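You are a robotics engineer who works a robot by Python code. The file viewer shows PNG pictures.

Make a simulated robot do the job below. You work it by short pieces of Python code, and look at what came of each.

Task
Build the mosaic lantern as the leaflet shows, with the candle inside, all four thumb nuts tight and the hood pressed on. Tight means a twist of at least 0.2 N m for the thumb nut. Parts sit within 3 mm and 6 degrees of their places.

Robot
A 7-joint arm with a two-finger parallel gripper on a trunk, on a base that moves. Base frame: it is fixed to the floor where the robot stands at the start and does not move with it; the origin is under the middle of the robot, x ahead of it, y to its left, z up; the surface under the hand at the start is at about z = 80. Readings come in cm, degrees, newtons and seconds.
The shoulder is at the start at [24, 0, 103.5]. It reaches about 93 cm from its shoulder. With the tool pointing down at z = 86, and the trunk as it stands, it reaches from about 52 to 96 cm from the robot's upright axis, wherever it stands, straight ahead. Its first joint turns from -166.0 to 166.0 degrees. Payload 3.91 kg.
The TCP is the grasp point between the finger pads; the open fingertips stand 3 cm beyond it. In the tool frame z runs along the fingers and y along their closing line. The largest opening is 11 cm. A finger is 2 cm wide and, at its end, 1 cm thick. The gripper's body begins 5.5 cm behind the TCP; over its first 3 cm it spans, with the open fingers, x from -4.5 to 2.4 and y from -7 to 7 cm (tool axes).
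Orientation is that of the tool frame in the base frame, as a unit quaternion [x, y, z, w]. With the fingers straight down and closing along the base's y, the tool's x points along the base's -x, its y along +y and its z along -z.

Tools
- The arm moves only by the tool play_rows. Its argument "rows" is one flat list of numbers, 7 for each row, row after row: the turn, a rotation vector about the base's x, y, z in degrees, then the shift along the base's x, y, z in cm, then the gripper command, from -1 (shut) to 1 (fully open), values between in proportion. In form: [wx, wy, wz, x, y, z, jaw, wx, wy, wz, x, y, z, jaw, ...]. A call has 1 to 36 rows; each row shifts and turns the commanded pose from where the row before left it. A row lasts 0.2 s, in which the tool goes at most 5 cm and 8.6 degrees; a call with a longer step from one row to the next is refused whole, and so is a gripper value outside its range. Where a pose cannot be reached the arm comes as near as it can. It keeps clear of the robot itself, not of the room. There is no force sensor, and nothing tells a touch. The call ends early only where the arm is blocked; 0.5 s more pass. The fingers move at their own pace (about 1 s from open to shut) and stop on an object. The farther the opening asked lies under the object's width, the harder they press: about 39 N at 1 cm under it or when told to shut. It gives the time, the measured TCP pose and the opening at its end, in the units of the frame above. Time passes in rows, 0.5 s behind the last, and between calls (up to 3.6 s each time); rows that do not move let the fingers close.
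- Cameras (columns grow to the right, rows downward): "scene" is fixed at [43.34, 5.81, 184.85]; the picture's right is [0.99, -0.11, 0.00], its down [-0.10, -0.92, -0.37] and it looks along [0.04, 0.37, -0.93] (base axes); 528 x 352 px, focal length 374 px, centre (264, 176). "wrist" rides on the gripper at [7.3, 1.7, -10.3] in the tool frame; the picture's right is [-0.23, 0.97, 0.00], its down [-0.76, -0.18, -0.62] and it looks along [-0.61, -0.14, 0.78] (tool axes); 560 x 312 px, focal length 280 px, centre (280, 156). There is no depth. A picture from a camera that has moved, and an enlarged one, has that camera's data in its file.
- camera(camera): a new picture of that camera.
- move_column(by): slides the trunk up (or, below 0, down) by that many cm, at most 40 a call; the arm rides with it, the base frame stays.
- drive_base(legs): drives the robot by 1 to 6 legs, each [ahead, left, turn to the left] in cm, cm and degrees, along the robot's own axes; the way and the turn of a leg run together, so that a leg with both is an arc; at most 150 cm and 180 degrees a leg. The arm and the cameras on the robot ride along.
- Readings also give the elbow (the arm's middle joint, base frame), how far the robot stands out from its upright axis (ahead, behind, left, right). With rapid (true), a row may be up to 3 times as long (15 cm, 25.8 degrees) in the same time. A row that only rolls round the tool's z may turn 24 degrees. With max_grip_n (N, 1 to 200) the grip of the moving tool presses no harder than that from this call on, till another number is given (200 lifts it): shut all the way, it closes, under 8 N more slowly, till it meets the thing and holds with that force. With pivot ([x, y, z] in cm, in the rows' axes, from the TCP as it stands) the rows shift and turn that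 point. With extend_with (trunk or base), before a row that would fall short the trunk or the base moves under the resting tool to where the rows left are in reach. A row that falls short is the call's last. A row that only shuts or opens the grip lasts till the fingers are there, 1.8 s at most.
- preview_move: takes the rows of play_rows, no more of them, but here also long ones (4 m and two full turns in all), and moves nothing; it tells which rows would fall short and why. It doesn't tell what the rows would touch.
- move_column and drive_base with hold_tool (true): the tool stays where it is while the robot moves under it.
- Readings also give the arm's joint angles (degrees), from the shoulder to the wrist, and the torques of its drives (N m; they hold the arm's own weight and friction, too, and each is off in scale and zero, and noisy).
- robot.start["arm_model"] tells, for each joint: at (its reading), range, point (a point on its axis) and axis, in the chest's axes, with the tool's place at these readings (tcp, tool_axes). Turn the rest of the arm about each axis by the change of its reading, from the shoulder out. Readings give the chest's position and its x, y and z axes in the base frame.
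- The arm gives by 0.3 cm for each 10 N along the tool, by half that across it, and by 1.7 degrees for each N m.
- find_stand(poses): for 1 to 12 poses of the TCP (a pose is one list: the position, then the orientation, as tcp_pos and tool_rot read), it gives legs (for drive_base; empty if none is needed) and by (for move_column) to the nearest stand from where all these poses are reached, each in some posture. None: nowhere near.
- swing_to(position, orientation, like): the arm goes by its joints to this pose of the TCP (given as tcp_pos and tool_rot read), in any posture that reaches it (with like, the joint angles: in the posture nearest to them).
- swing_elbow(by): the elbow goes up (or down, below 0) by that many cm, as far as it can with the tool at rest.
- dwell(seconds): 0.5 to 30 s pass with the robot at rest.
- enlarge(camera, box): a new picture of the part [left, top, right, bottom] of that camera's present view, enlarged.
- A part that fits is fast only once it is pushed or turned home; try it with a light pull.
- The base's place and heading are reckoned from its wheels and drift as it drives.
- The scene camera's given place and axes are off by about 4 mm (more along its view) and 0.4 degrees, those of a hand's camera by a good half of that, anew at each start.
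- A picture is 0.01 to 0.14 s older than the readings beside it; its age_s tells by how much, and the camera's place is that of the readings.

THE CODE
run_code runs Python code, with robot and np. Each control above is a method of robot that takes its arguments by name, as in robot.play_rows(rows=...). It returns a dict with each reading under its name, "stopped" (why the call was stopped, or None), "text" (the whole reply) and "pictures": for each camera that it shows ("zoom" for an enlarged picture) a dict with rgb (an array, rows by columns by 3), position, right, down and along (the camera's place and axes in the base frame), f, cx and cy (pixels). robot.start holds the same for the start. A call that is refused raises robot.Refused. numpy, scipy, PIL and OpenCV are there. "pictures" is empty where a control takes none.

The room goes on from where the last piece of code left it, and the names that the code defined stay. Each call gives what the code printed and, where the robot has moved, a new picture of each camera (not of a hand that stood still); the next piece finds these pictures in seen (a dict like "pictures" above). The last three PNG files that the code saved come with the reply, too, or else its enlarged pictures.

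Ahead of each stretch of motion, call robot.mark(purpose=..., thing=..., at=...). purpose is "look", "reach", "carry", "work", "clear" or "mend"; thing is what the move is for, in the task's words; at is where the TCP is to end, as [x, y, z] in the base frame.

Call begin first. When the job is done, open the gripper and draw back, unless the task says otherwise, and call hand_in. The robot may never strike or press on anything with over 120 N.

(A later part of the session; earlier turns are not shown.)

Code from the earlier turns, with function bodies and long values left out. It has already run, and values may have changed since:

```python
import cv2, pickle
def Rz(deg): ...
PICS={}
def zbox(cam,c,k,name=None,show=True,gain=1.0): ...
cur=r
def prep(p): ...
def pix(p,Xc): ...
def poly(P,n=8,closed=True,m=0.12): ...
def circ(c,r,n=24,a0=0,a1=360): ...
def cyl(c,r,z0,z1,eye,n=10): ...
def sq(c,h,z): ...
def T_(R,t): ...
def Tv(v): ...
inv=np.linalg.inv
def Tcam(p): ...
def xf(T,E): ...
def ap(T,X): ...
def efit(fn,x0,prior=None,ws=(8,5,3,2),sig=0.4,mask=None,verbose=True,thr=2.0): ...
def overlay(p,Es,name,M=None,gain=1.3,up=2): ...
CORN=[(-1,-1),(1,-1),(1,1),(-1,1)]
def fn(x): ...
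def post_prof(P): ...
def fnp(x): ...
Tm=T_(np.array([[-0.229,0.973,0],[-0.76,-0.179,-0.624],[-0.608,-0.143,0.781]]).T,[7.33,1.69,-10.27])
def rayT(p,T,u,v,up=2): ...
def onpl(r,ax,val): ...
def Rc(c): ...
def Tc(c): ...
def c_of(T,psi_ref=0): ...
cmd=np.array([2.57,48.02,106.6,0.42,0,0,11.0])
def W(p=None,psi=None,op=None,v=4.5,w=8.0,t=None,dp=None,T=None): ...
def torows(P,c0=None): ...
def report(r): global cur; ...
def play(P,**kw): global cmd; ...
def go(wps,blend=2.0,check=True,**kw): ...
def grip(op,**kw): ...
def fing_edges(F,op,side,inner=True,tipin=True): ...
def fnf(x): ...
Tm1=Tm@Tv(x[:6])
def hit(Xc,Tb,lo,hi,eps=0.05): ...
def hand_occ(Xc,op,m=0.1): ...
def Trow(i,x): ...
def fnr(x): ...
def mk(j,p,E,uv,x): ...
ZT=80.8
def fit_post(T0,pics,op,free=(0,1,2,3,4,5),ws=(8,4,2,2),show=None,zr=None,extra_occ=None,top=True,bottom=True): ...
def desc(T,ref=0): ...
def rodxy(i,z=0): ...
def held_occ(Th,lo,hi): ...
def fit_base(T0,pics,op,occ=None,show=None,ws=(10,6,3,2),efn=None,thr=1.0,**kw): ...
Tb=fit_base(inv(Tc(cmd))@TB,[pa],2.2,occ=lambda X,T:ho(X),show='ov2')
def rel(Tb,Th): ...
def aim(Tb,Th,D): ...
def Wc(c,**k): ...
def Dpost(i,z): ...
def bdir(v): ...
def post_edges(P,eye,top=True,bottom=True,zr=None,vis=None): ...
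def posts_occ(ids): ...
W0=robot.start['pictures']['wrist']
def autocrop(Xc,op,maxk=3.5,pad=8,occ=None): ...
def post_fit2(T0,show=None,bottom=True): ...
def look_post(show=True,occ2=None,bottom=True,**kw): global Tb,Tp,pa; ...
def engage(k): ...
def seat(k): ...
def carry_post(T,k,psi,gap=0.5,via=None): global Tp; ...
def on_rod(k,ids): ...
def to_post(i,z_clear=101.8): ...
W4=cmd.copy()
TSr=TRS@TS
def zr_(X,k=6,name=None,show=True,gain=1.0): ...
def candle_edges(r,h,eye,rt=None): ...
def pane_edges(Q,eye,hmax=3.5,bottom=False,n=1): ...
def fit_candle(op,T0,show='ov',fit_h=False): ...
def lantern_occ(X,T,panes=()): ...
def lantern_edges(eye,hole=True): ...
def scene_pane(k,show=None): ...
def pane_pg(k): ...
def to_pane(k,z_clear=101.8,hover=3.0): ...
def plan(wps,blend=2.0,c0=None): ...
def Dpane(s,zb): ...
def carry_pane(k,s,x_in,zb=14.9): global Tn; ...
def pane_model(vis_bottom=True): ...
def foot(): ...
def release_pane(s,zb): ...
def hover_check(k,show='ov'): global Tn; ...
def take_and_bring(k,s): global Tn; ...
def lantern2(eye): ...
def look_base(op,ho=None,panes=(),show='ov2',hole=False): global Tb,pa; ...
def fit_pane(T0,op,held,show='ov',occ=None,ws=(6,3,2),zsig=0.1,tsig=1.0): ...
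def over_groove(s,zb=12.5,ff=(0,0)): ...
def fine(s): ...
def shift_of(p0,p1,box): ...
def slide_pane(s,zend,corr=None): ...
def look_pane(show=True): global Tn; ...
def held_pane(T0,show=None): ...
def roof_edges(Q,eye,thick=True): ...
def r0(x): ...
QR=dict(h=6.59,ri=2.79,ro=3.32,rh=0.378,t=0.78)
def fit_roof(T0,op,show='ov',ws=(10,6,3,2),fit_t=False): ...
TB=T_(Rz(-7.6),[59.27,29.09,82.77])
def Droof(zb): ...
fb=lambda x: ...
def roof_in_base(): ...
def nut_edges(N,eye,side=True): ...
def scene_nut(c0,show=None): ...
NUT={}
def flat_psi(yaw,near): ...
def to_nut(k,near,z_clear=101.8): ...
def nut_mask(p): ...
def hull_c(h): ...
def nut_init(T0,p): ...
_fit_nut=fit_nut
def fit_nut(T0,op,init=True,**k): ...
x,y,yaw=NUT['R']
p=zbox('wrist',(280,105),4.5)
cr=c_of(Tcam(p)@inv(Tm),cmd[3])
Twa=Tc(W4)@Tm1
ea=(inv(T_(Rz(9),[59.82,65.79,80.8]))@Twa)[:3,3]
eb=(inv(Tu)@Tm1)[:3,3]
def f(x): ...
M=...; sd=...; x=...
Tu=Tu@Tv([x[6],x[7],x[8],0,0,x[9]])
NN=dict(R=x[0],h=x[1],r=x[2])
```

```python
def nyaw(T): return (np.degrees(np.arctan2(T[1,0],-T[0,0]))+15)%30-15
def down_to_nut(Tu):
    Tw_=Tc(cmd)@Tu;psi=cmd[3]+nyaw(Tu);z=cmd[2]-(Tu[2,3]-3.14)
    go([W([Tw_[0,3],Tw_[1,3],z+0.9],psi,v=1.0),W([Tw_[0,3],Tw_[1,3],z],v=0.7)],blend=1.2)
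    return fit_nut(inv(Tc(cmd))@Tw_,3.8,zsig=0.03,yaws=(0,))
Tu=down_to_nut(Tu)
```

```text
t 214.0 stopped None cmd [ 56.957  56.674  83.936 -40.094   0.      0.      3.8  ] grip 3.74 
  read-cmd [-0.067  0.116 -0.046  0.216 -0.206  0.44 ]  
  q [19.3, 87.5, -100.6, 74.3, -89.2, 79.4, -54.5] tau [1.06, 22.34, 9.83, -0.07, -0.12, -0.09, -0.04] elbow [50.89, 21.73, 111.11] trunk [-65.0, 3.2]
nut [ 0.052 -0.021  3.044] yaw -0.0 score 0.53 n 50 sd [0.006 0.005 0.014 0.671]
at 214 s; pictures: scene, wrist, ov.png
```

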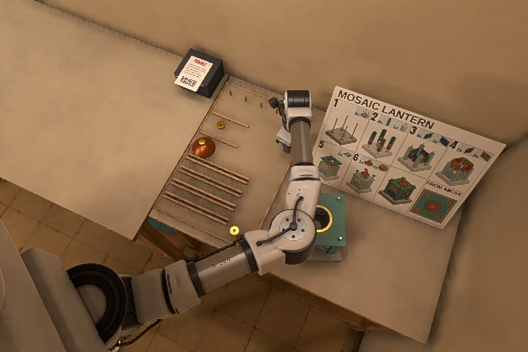

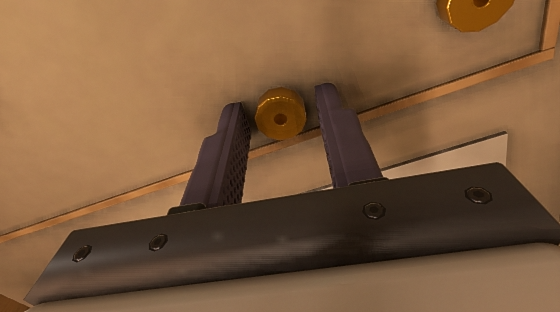

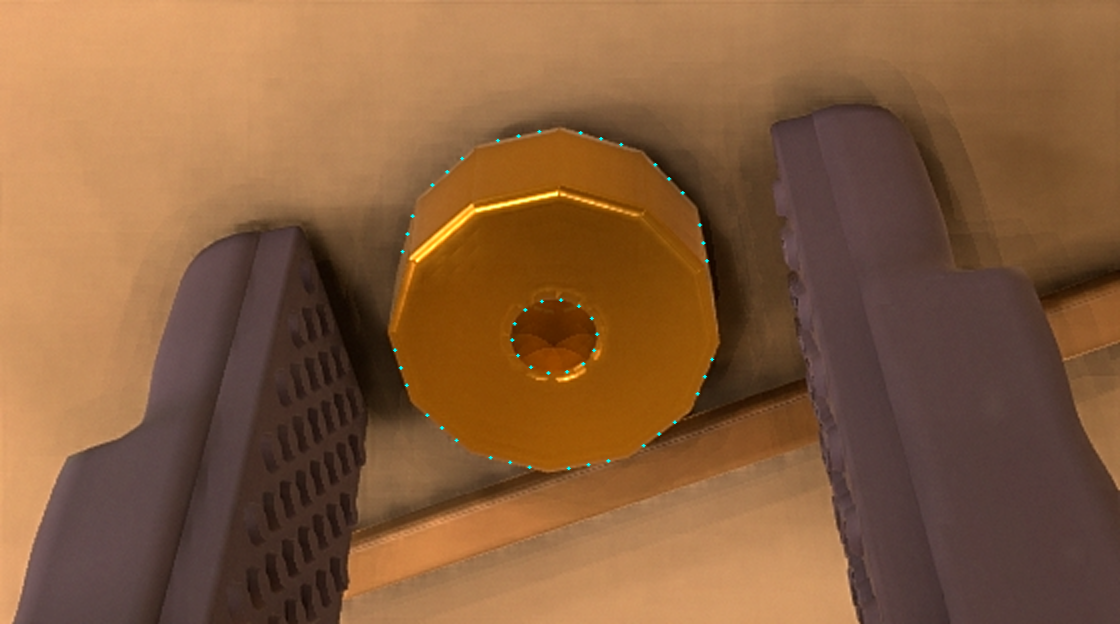

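```python
grip(0,max_grip_n=20)
Tu=fit_nut(Tu,2.55,init=False,zsig=0.02,yaws=(0,),show=None)
ZR=12.9
def bring_nut(k,psi,gap=2.7):
    tip=rodxy(k,14.24);c=tip+[0,0,gap+Tu[2,3]];p=cmd[:3].copy()
    robot.mark(purpose='carry',thing='thumb nut',at=(tip+[0,0,Tu[2,3]-0.3]).tolist())
    d=c[:2]-p[:2];L=np.linalg.norm(d);d/=L;s=0
    while np.linalg.norm(p[:2]+d*s-TB[:2,3])>13.5: s+=0.5
    go([W(dp=[0,0,3],v=2),W([*(p[:2]+d*s),c[2]+0.5],cmd[3]+(psi-cmd[3])*0.62,w=8.4),W(c+[0,0,1.2],psi,w=8.4,v=4),W(c,v=0.9)])
ROFF=np.zeros(3)
def top_model(eye,rods):
    Er=[];h=QR['h']
    for i in rods:
        sx,sy=CORN[i];Er+=[circ([5*sx,5*sy,14.24],0.198,12),cyl((5*sx,5*sy),0.298,13.15,13.9,eye,6)]
    Ef=[poly(sq((0,0),h-0.01,ZR),30,m=0.03),circ([0,0,ZR],QR['ro'],36),circ([0,0,ZR],QR['ri'],36)]
    for i in rods:
        sx,sy=CORN[i];a=np.degrees(np.arctan2(eye[1]-5*sy,eye[0]-5*sx));Ef.append(circ([5*sx,5*sy,ZR],QR['rh'],7,a-50,a+50))
    return (np.concatenate(Er) if Er else np.zeros((0,2,3))),np.concatenate(Ef)
DONE=[]
def look_top(op,Th=None,show='ov2',rods=None,k=None,roff_sig=0.03):
    global Tb,ROFF
    rods=[i for i in range(4) if i not in DONE] if rods is None else rods
    T0=inv(Tc(cmd))@TB;Er,Ef=top_model((inv(T0)@Tm1)[:3,3],rods)
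    def occ(X,T):
        o=hand_occ(X,op,0.05)
        if Th is not None: o|=hit(X,inv(Tm1)@Th,[-1.33,-1.33,-0.05],[1.33,1.33,1.1],0.0)
        for i in DONE: o|=hit(X,T@Dpost(i,ZR),[-1.35,-1.35,0],[1.35,1.35,1.2],0.0)
        return o
    Xc=xf(inv(Tm1)@T0,np.concatenate([Er,Ef]))[:,0];pics=[autocrop(Xc,op,occ=occ(Xc,inv(Tm1)@T0)),zbox('wrist',(280,85),3.0)]
    cr=c_of(Tcam(pics[0])@inv(Tm),cmd[3]);cm=0.5*(cr+cmd[:6]);cm[3:]=0.8*cr[3:]+0.2*cmd[3:6]
    T0=inv(Tc(cm))@TB;C=T_(np.eye(3),[0,0,13]) if k is None else Dpost(k,13)
    TT=lambda x:T0@C@Tv(x[:6])@inv(C)
    def f(x):
        T=inv(Tm1)@TT(x);E=np.concatenate([xf(T,Er),xf(T@Tv([x[6],x[7],0,0,0,x[8]]),Ef)]);return [(p,E) for p in pics]
    x,sd,M=efit(f,np.r_[np.zeros(6),ROFF],prior=lambda x:(x-np.r_[np.zeros(6),ROFF])/np.array([.15,.15,.05,.06,.06,.1,roff_sig,roff_sig,roff_sig*8]),ws=(10,6,3,2),mask=lambda j,p,E,uv,x:~occ(E[:,0],inv(Tm1)@TT(x)),thr=1.2)
    Tb=TT(x)
    if show: overlay(pics[0],f(x)[0][1],show,M[0],1.3);overlay(pics[1],f(x)[1][1],show+'b',M[1],1.3)
    print('x',x,'base from cmd',rel(np.eye(4),Tc(cmd)@Tb));return x
bring_nut(0,60)
Tu=fit_nut(Tu,2.55,init=False,zsig=0.01,yaws=(0,),show=None)
x=look_top(2.55,Tu);print('nut in base',rel(Tb,Tu)[:3]);print([l for l in cur['text'].split('\n') if 'allow' in l])
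```

```text
t 215.1 stopped None cmd [ 56.957  56.674  83.936 -40.094   0.      0.      0.   ] grip 2.41 
  read-cmd [ 0.013  0.096  0.064  0.216 -0.206  0.44 ]  
  q [19.4, 87.6, -100.5, 74.4, -89.2, 79.5, -54.5] tau [1.05, 21.61, 10.49, -0.48, -0.07, 0.04, -0.07] elbow [50.89, 21.73, 111.11] trunk [-65.0, 3.2]
nut [ 0.109 -0.021  3.076] yaw -0.1 score 0.40 n 44 sd [0.005 0.005 0.011 0.674]
t 218.8 stopped None cmd [ 53.653  24.795 102.786  60.      0.      0.      0.   ] grip 2.41 
  read-cmd [-0.013 -0.025  0.224 -0.254 -0.34  -0.328]  
  q [72.3, 95.0, -76.9, 122.5, -78.9, 98.6, -157.8] tau [0.37, 14.67, 10.01, -0.93, -0.09, -0.11, -0.03] elbow [44.83, -9.77, 117.5] trunk [-65.0, 3.2]
nut [ 0.099 -0.024  3.087] yaw -0.8 score 0.46 n 43 sd [0.005 0.004 0.009 0.726]
n [119, 34] med|r| [0.1, 0.15]
x [-0.145  0.063 -0.053  0.027  0.005  0.019 -0.021 -0.028 -0.142] base from cmd [59.2   29.337 82.691 -7.469  0.208 -0.375]
nut in base [-5.002 -5.223 17.017]
["joints allow a turn about the tool's z of: [200.0, -10.0]"]
at 219 s; pictures: scene, wrist, ov2.png, ov2b.png
```

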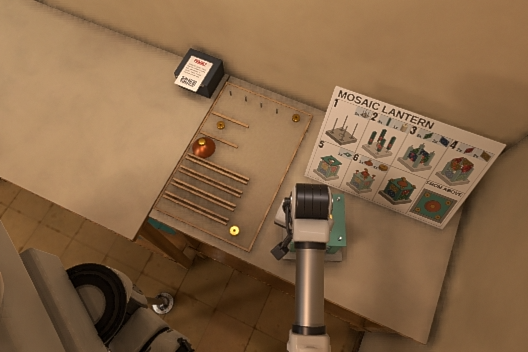

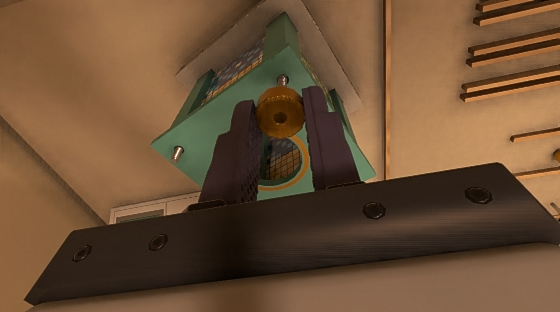

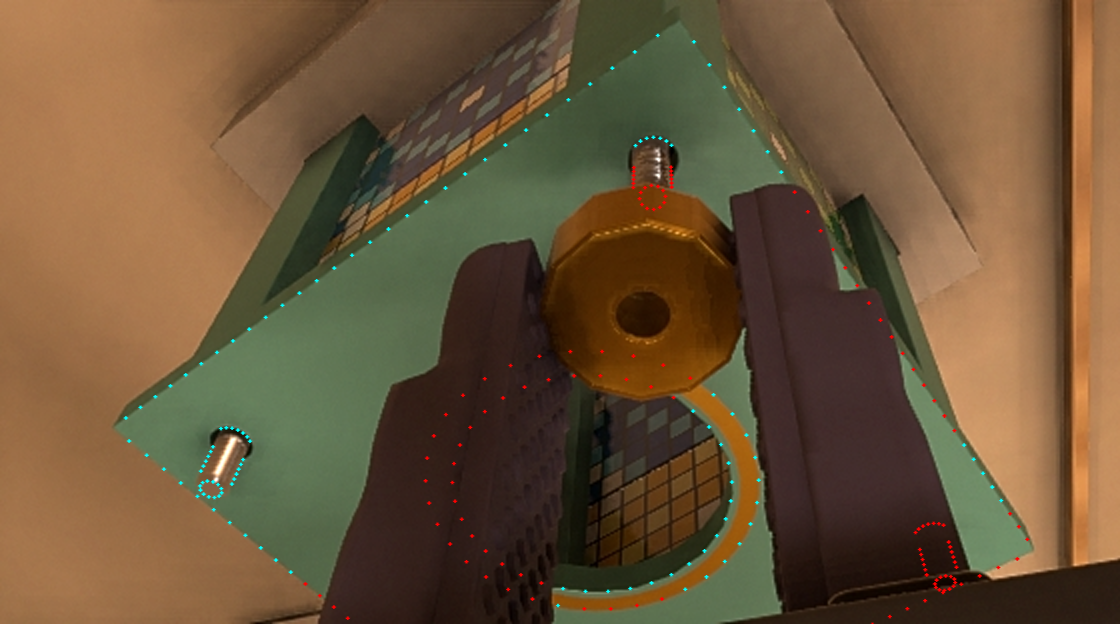

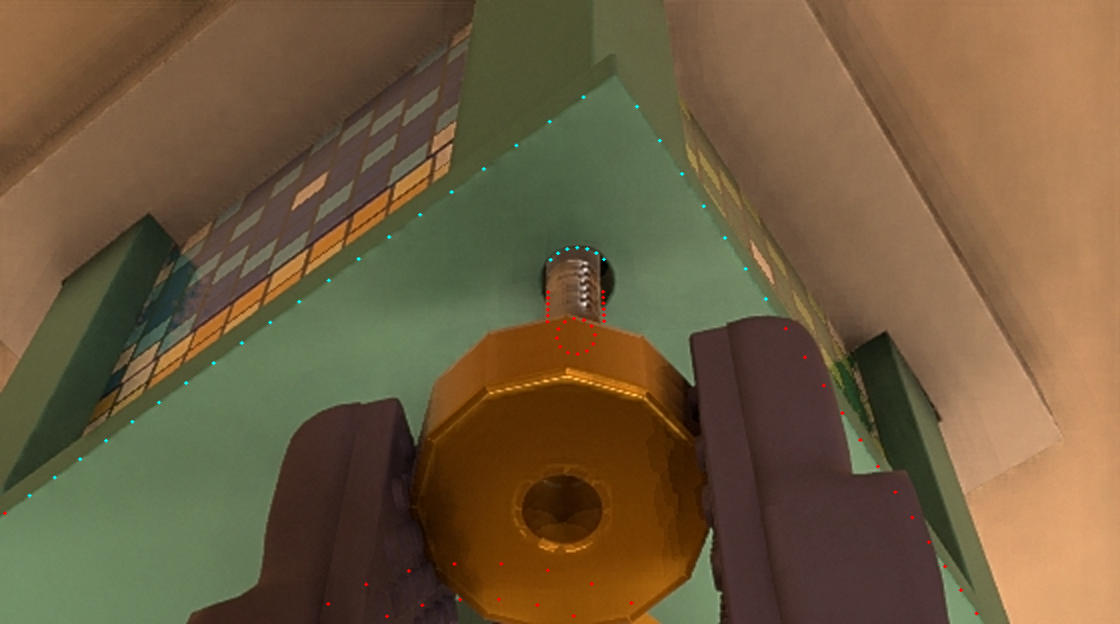

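```python
def nut_pos(): return rel(Tb,Tu)[:3]
def nut_over(k,zb,gain=1.0,v=0.9):
    r=nut_pos();e=np.array(CORN[k])*5-r[:2];dz=zb-r[2]
    go([W(dp=bdir([*(gain*e),dz*0.4]),v=v),W(dp=[0,0,dz*0.6],v=v)],blend=1.0)
nut_over(0,14.55)
x=look_top(2.55,Tu);print('nut in base',nut_pos())
```

```text
t 220.0 stopped None cmd [ 53.684  25.016 100.318  60.      0.      0.      0.   ] grip 2.41 
  read-cmd [-0.044  0.044  0.072 -0.254 -0.298 -0.171]  
  q [72.1, 93.3, -79.9, 123.2, -81.9, 96.8, -157.4] tau [0.74, 14.22, 9.53, -0.15, -0.11, -0.11, -0.04] elbow [45.36, -9.44, 116.51] trunk [-65.0, 3.2]
n [95, 22] med|r| [0.1, 0.24]
x [-0.142 -0.01  -0.019  0.034  0.022  0.007 -0.023 -0.029 -0.213] base from cmd [59.214 29.238 82.691 -7.376  0.17  -0.409]
nut in base [-5.014 -4.9   14.554]
at 220 s; pictures: scene, wrist, ov2.png, ov2b.png
```

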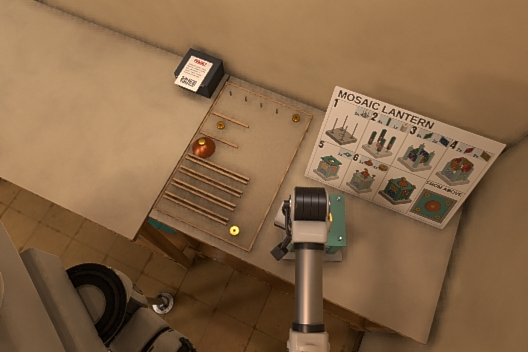

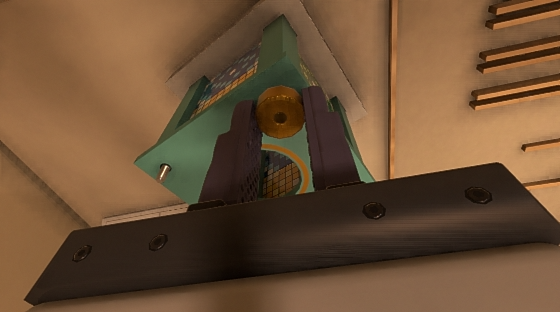

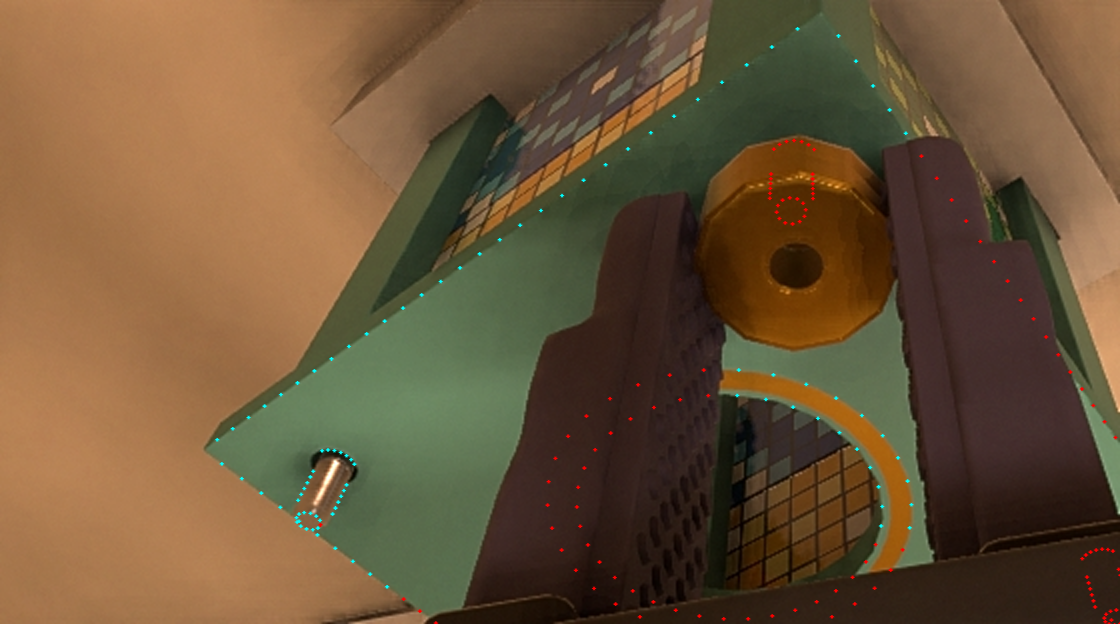

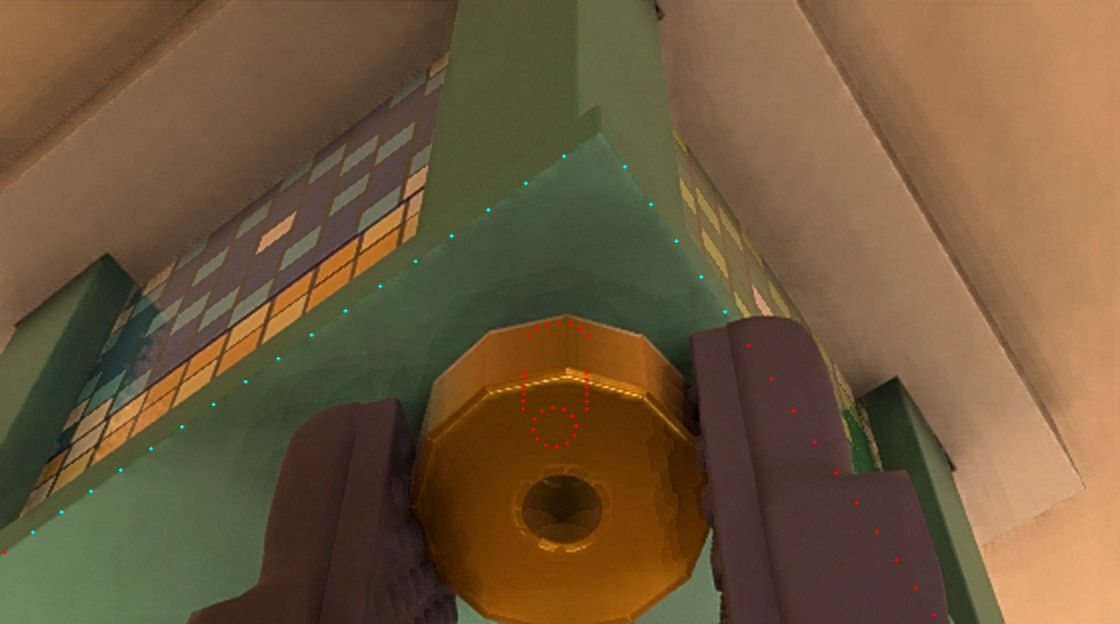

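```python
ROFF=np.array([-0.022,-0.028,-0.17])
go([W(dp=bdir([0.015,-0.105,-0.15]),v=0.25),W(dp=[0,0,-0.5],v=0.3)],blend=1)
Tu=fit_nut(Tu,2.55,init=False,zsig=0.05,yaws=(0,),show=None)
x=look_top(2.55,Tu,show=None);print('nut in base',nut_pos())
zbox('wrist',(280,110),4,'chk',True,1.6);
```

```text
t 221.5 stopped None cmd [53.685 24.91  99.668 60.     0.     0.     0.   ] grip 2.38 
  read-cmd [ 0.045 -0.02   0.112  0.257 -0.339 -0.329]  
  q [72.3, 92.8, -80.8, 123.5, -82.9, 96.4, -158.0] tau [1.02, 15.02, 10.29, -0.42, -0.03, 0.06, -0.09] elbow [45.58, -10.01, 116.01] trunk [-65.0, 3.2]
nut [ 0.071 -0.027  3.109] yaw 1.5 score 0.30 n 43 sd [0.006 0.005 0.013 0.63 ]
n [89, 21] med|r| [0.14, 0.47]
x [-0.119  0.016  0.004  0.046  0.031 -0.03  -0.023 -0.023 -0.299] base from cmd [59.23  29.149 82.769 -7.782  0.152 -0.398]
nut in base [-4.972 -4.938 13.805]
at 222 s; pictures: scene, wrist, chk.png
```

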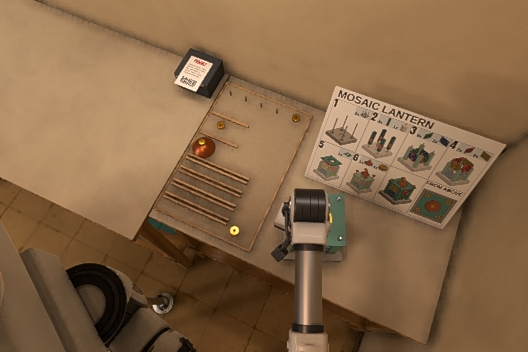

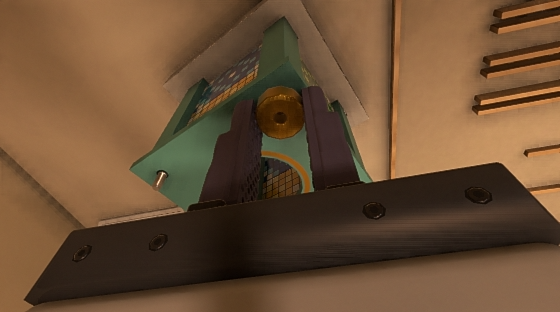

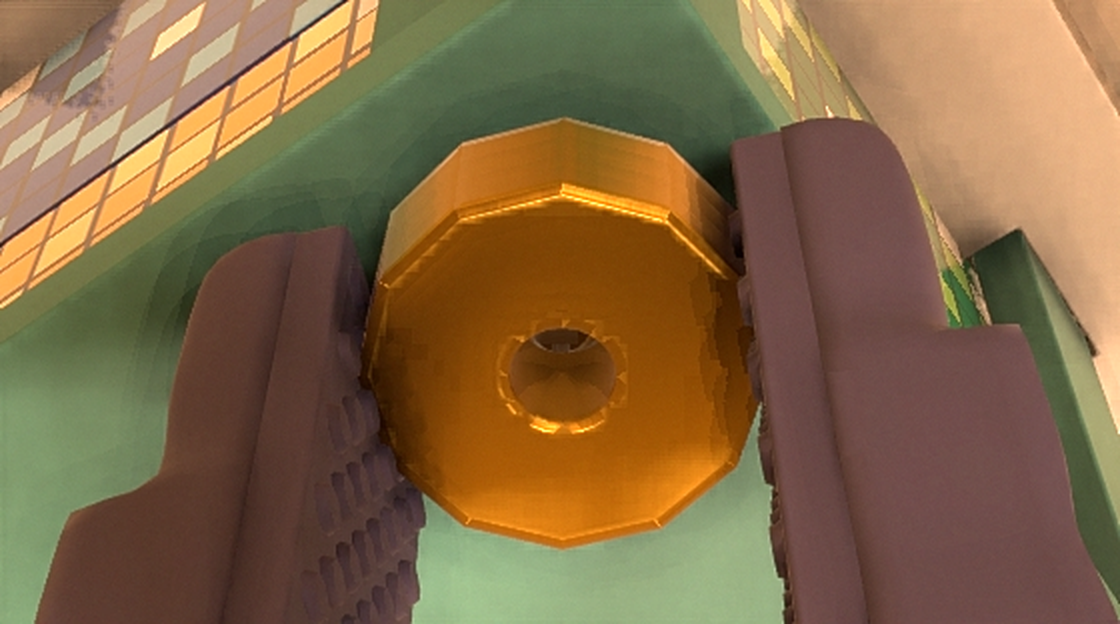

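```python
robot.mark(purpose='work',thing='thumb nut',at=[cmd[0],cmd[1],98.8])
go([W(dp=bdir([-0.01,-0.03,-0.22]),v=0.2)],blend=1)
Tu=fit_nut(Tu,2.55,init=False,zsig=0.05,yaws=(0,),show=None)
x=look_top(2.55,Tu,show=None);print('nut in base',nut_pos())
zbox('wrist',(280,110),4,'chk',True,1.6);
```

```text
t 222.4 stopped None cmd [53.671 24.882 99.448 60.     0.     0.     0.   ] grip 2.36 
  read-cmd [ 0.029  0.058  0.152  0.158 -0.224 -0.527]  
  q [72.4, 92.8, -80.9, 123.7, -83.1, 96.2, -157.9] tau [0.0, 13.41, 9.18, 0.33, 0.35, 0.27, -0.06] elbow [45.25, -9.72, 116.11] trunk [-65.0, 3.2]
nut [ 0.033 -0.026  3.094] yaw 5.3 score 0.38 n 43 sd [0.005 0.006 0.013 0.645]
n [88, 20] med|r| [0.13, 0.7]
x [-0.101 -0.066 -0.091  0.056  0.05  -0.022 -0.023 -0.028 -0.262] base from cmd [59.173 29.155 82.59  -7.831  0.406 -0.348]
nut in base [-4.964 -4.954 13.751]
at 222 s; pictures: scene, wrist, chk.png
```

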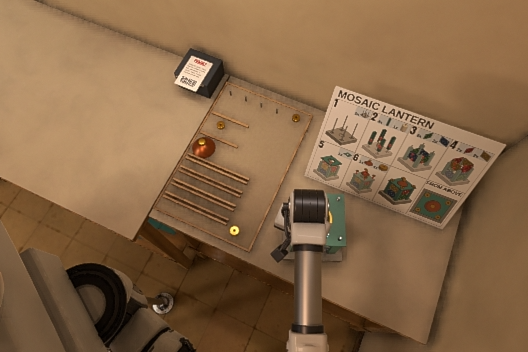

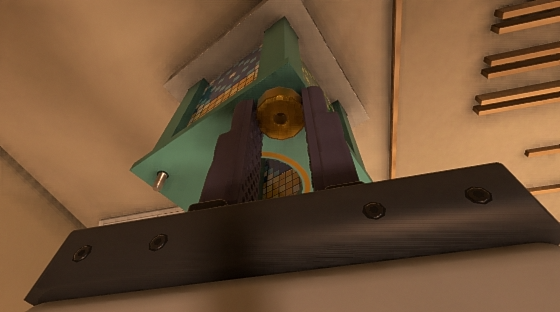

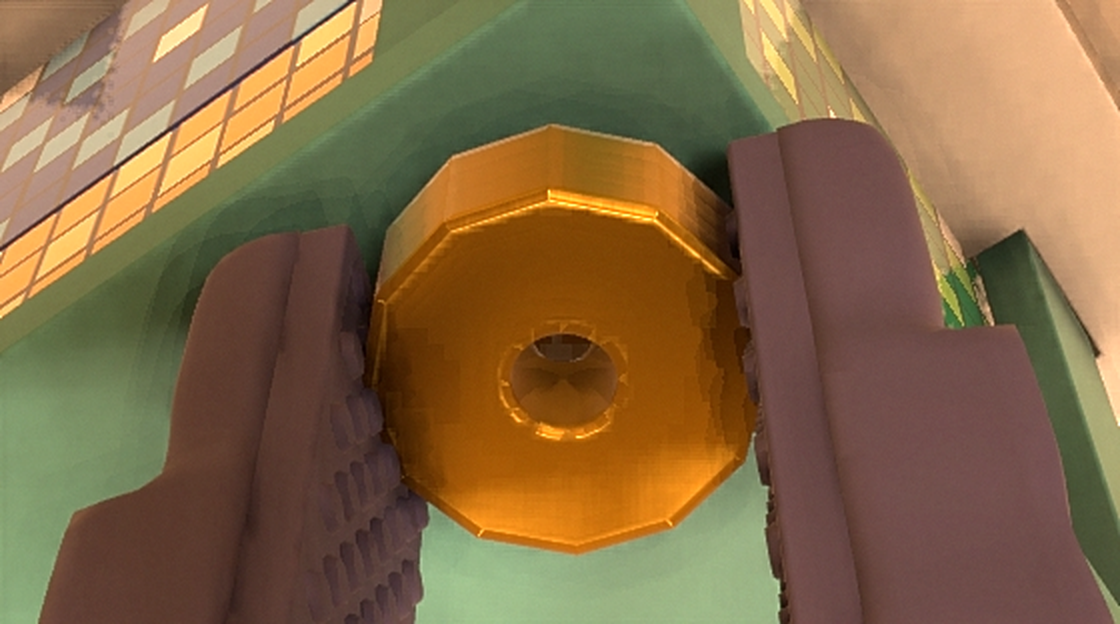

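```python
def roll(deg,dz=0.0,step=22.0,op=None,ease=True,**kw):
    n=max(int(np.ceil(abs(deg)/step+(1 if ease else 0))),1)
    w=np.ones(n)
    if ease and n>2: w[0]=w[-1]=0.5
    f=np.cumsum(w)/w.sum();P=np.tile(cmd,(n,1));P[:,3]+=deg*f;P[:,2]+=dz*f
    if op is not None:P[:,6]=op
    return play(P,**kw)
n=cmd.copy();n[3]-=22;print(robot.preview_move(rows=torows(np.array([n])))['text'])
def nut_state(op=2.4,show=True,zsig=0.05):
    global Tu
    Tu=fit_nut(Tu,op,init=False,zsig=zsig,yaws=(0,10,-10),show='ov' if show else None,rod=True)
    x=look_top(op,Tu,show='ov2' if show else None,roff_sig=0.02);print('nut in base',nut_pos(),'tau7',cur['joint torques'][6])
roll(-160)
nut_state()
```

```text
every row is in reach
t 224.6 stopped None cmd [  53.671   24.882   99.448 -100.       0.       0.       0.   ] grip 2.36 
  read-cmd [-0.041  0.028  0.132 -0.389  0.088  0.073]  
  q [73.9, 103.1, -86.3, 123.5, -76.9, 85.8, 0.2] tau [-0.29, 13.34, 10.64, -0.55, 0.01, -1.05, -0.07] elbow [43.79, -10.11, 121.71] trunk [-65.0, 3.2]
nut [ 0.041 -0.02   3.067] yaw 5.4 score 0.27 n 27 sd [0.007 0.006 0.014 0.706]
n [98, 23] med|r| [0.14, 0.28]
x [-0.026  0.115 -0.063  0.031 -0.02   0.06  -0.036 -0.03  -0.111] base from cmd [59.327 29.249 82.686 -7.442 -0.095  0.082]
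nut in base [-5.036 -5.038 13.698] tau7 -0.07
at 225 s; pictures: scene, wrist, ov.png, ov2.png, ov2b.png
```

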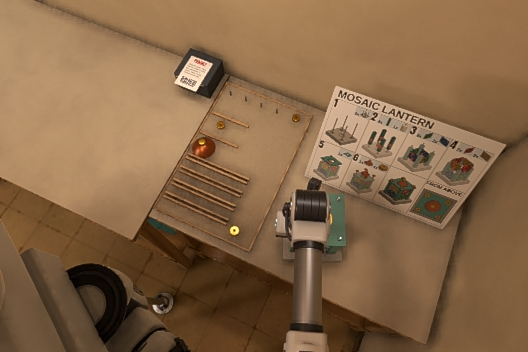

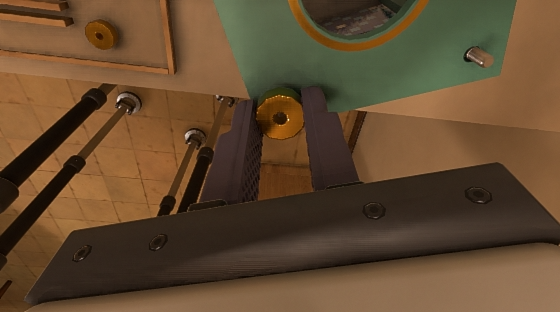

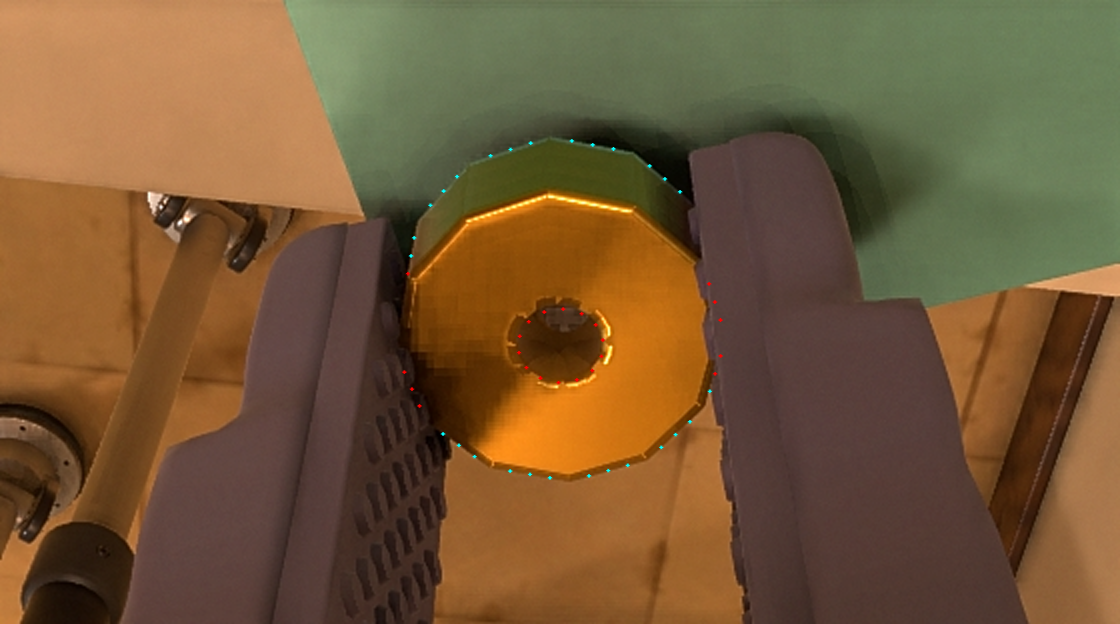

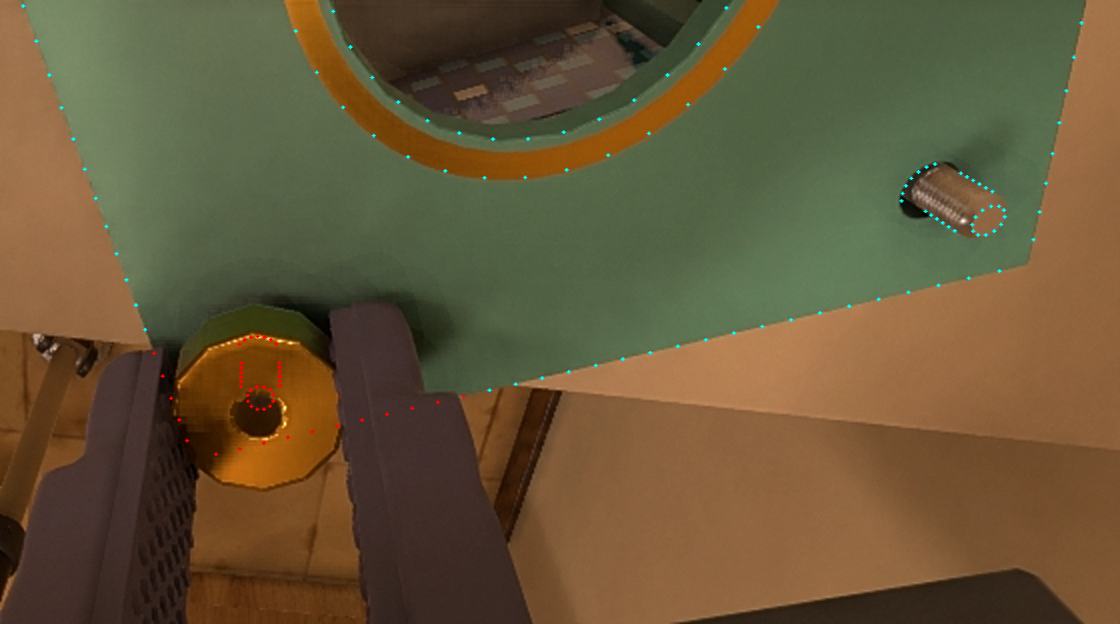

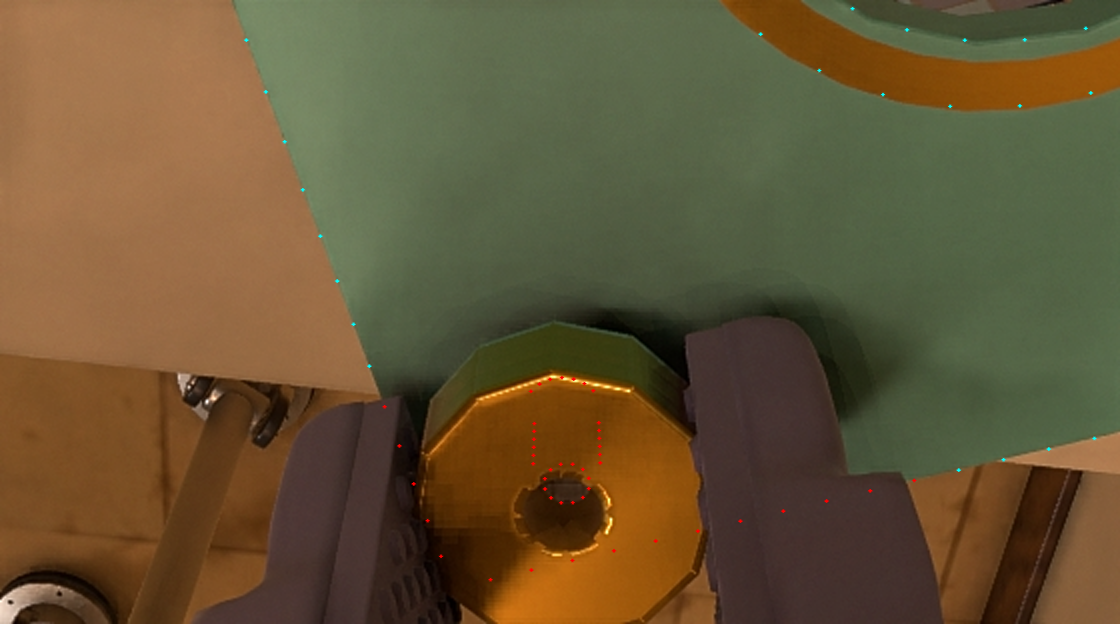

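```python
pA=zbox('wrist',(281,114),6,'n_a',True,2.0)
roll(-160)
nut_state(show=False)
pB=zbox('wrist',(281,114),6,'n_b',True,2.0)
```

```text
t 226.9 stopped None cmd [  53.671   24.882   99.448 -260.       0.       0.       0.   ] grip 2.36 
  read-cmd [-0.041 -0.042  0.062 -0.022  0.014 -0.161]  
  q [74.0, 108.9, -89.3, 123.6, -73.8, 80.1, 158.7] tau [0.8, 14.24, 9.22, -1.61, -0.12, 0.03, -0.01] elbow [43.41, -9.28, 125.18] trunk [-65.0, 3.2]
nut [ 0.03  -0.023  3.078] yaw 5.6 score 0.14 n 26 sd [0.005 0.006 0.013 0.664]
n [146, 22] med|r| [0.16, 0.28]
x [-0.105 -0.017  0.024  0.033  0.01  -0.014 -0.033 -0.03  -0.145] base from cmd [59.286 29.064 82.737 -7.648  0.022 -0.005]
nut in base [-4.983 -4.914 13.632] tau7 -0.01
at 227 s; pictures: scene, wrist, n_a.png, n_b.png
```

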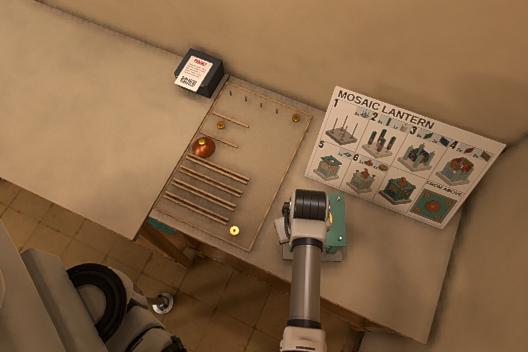

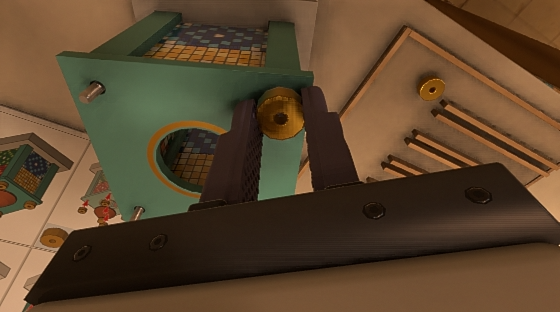

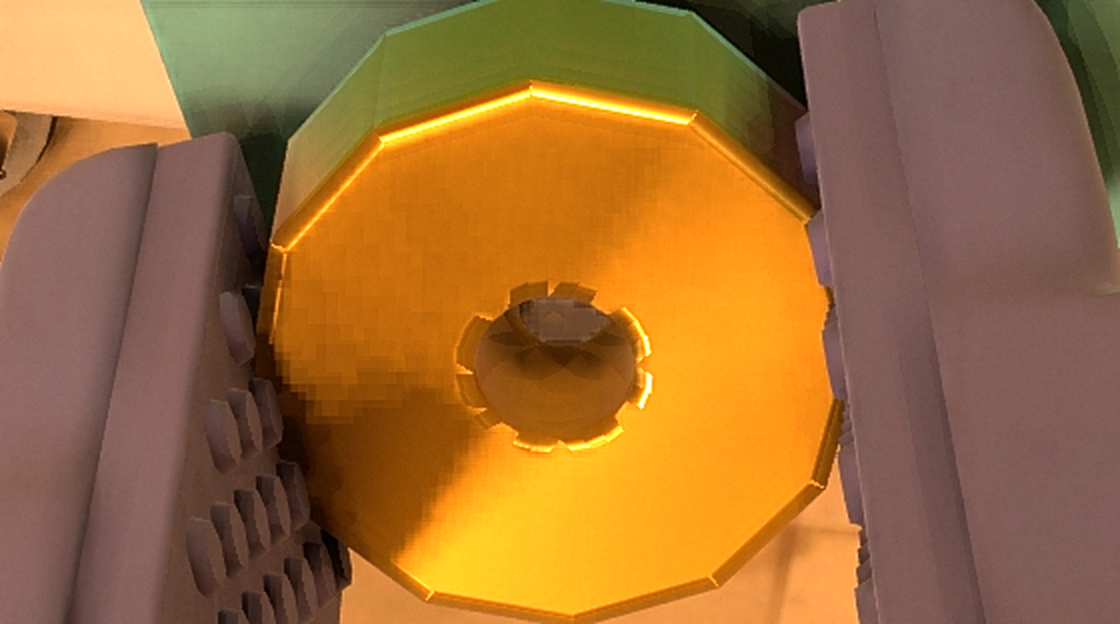

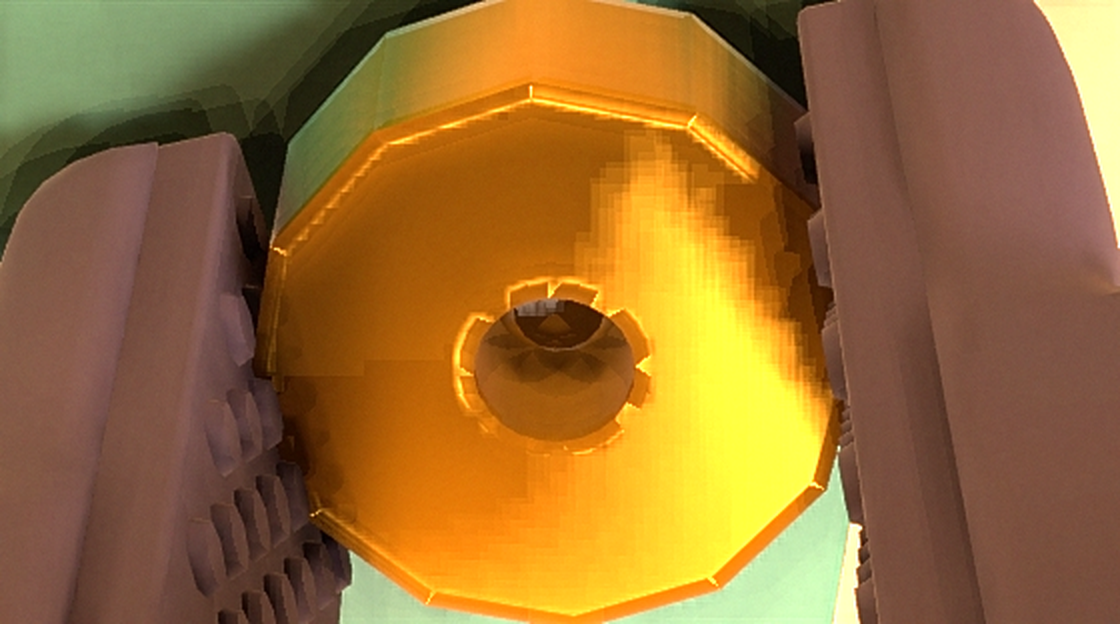

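```python
def roll_rows(c,deg,dz=0.0,dxy=(0,0),step=23.0):
    """ease-in row, pure rolls, ease-out row; the small rows carry the shift"""
    s=np.sign(deg);e=min(8.0,abs(deg)/2);mid=abs(deg)-2*e;n=int(np.ceil(mid/step-1e-9))
    ang=[e]+([mid/n]*n if n else [])+[e];P=[];c=c.copy()
    for i,a in enumerate(ang):
        c=c.copy();c[3]+=s*a
        if i in(0,len(ang)-1): c[2]+=dz/2;c[:2]+=np.array(dxy)/2
        P.append(c)
    return P
def wind_back(psi,dz,dxy=(0,0)):
    c=cmd.copy();c[6]=3.5
    P=np.array([c]+roll_rows(c,psi-c[3],dz,dxy))
    t=robot.preview_move(rows=torows(P))['text']
    if 'every row is in reach' not in t: print(t);raise RuntimeError
    return play(P)
def stroke(deg,dz,**kw):
    c=cmd.copy();P=[]
    if c[6]>0: c[6]=0;P=[c]
    P=np.array(P+roll_rows(c,-deg,dz))
    t=robot.preview_move(rows=torows(P))['text']
    if 'every row is in reach' not in t: print(t);raise RuntimeError
    return play(P,**kw)
wind_back(66,0.12)
nut_state(3.5,zsig=0.2)
```

```text
t 231.1 stopped None cmd [53.671 24.882 99.568 66.     0.     0.     3.5  ] grip 3.52 
  read-cmd [-0.071  0.008  0.052  0.235  0.033  0.159]  
  q [72.3, 90.9, -79.8, 123.6, -83.5, 98.0, -164.1] tau [0.71, 14.53, 10.24, -0.31, -0.05, 0.07, -0.03] elbow [45.05, -9.76, 114.57] trunk [-65.0, 3.2]
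nut [-0.122 -0.105  3.386] yaw 10.1 score 0.14 n 36 sd [0.004 0.006 0.012 0.538]
n [92, 21] med|r| [0.21, 0.4]
x [-0.073  0.016  0.024  0.049  0.025 -0.014 -0.03  -0.027 -0.235] base from cmd [59.382 29.107 82.775 -7.88  -0.122 -0.059]
nut in base [-4.917 -4.863 13.424] tau7 -0.03
at 231 s; pictures: scene, wrist, ov.png, ov2.png, ov2b.png
```

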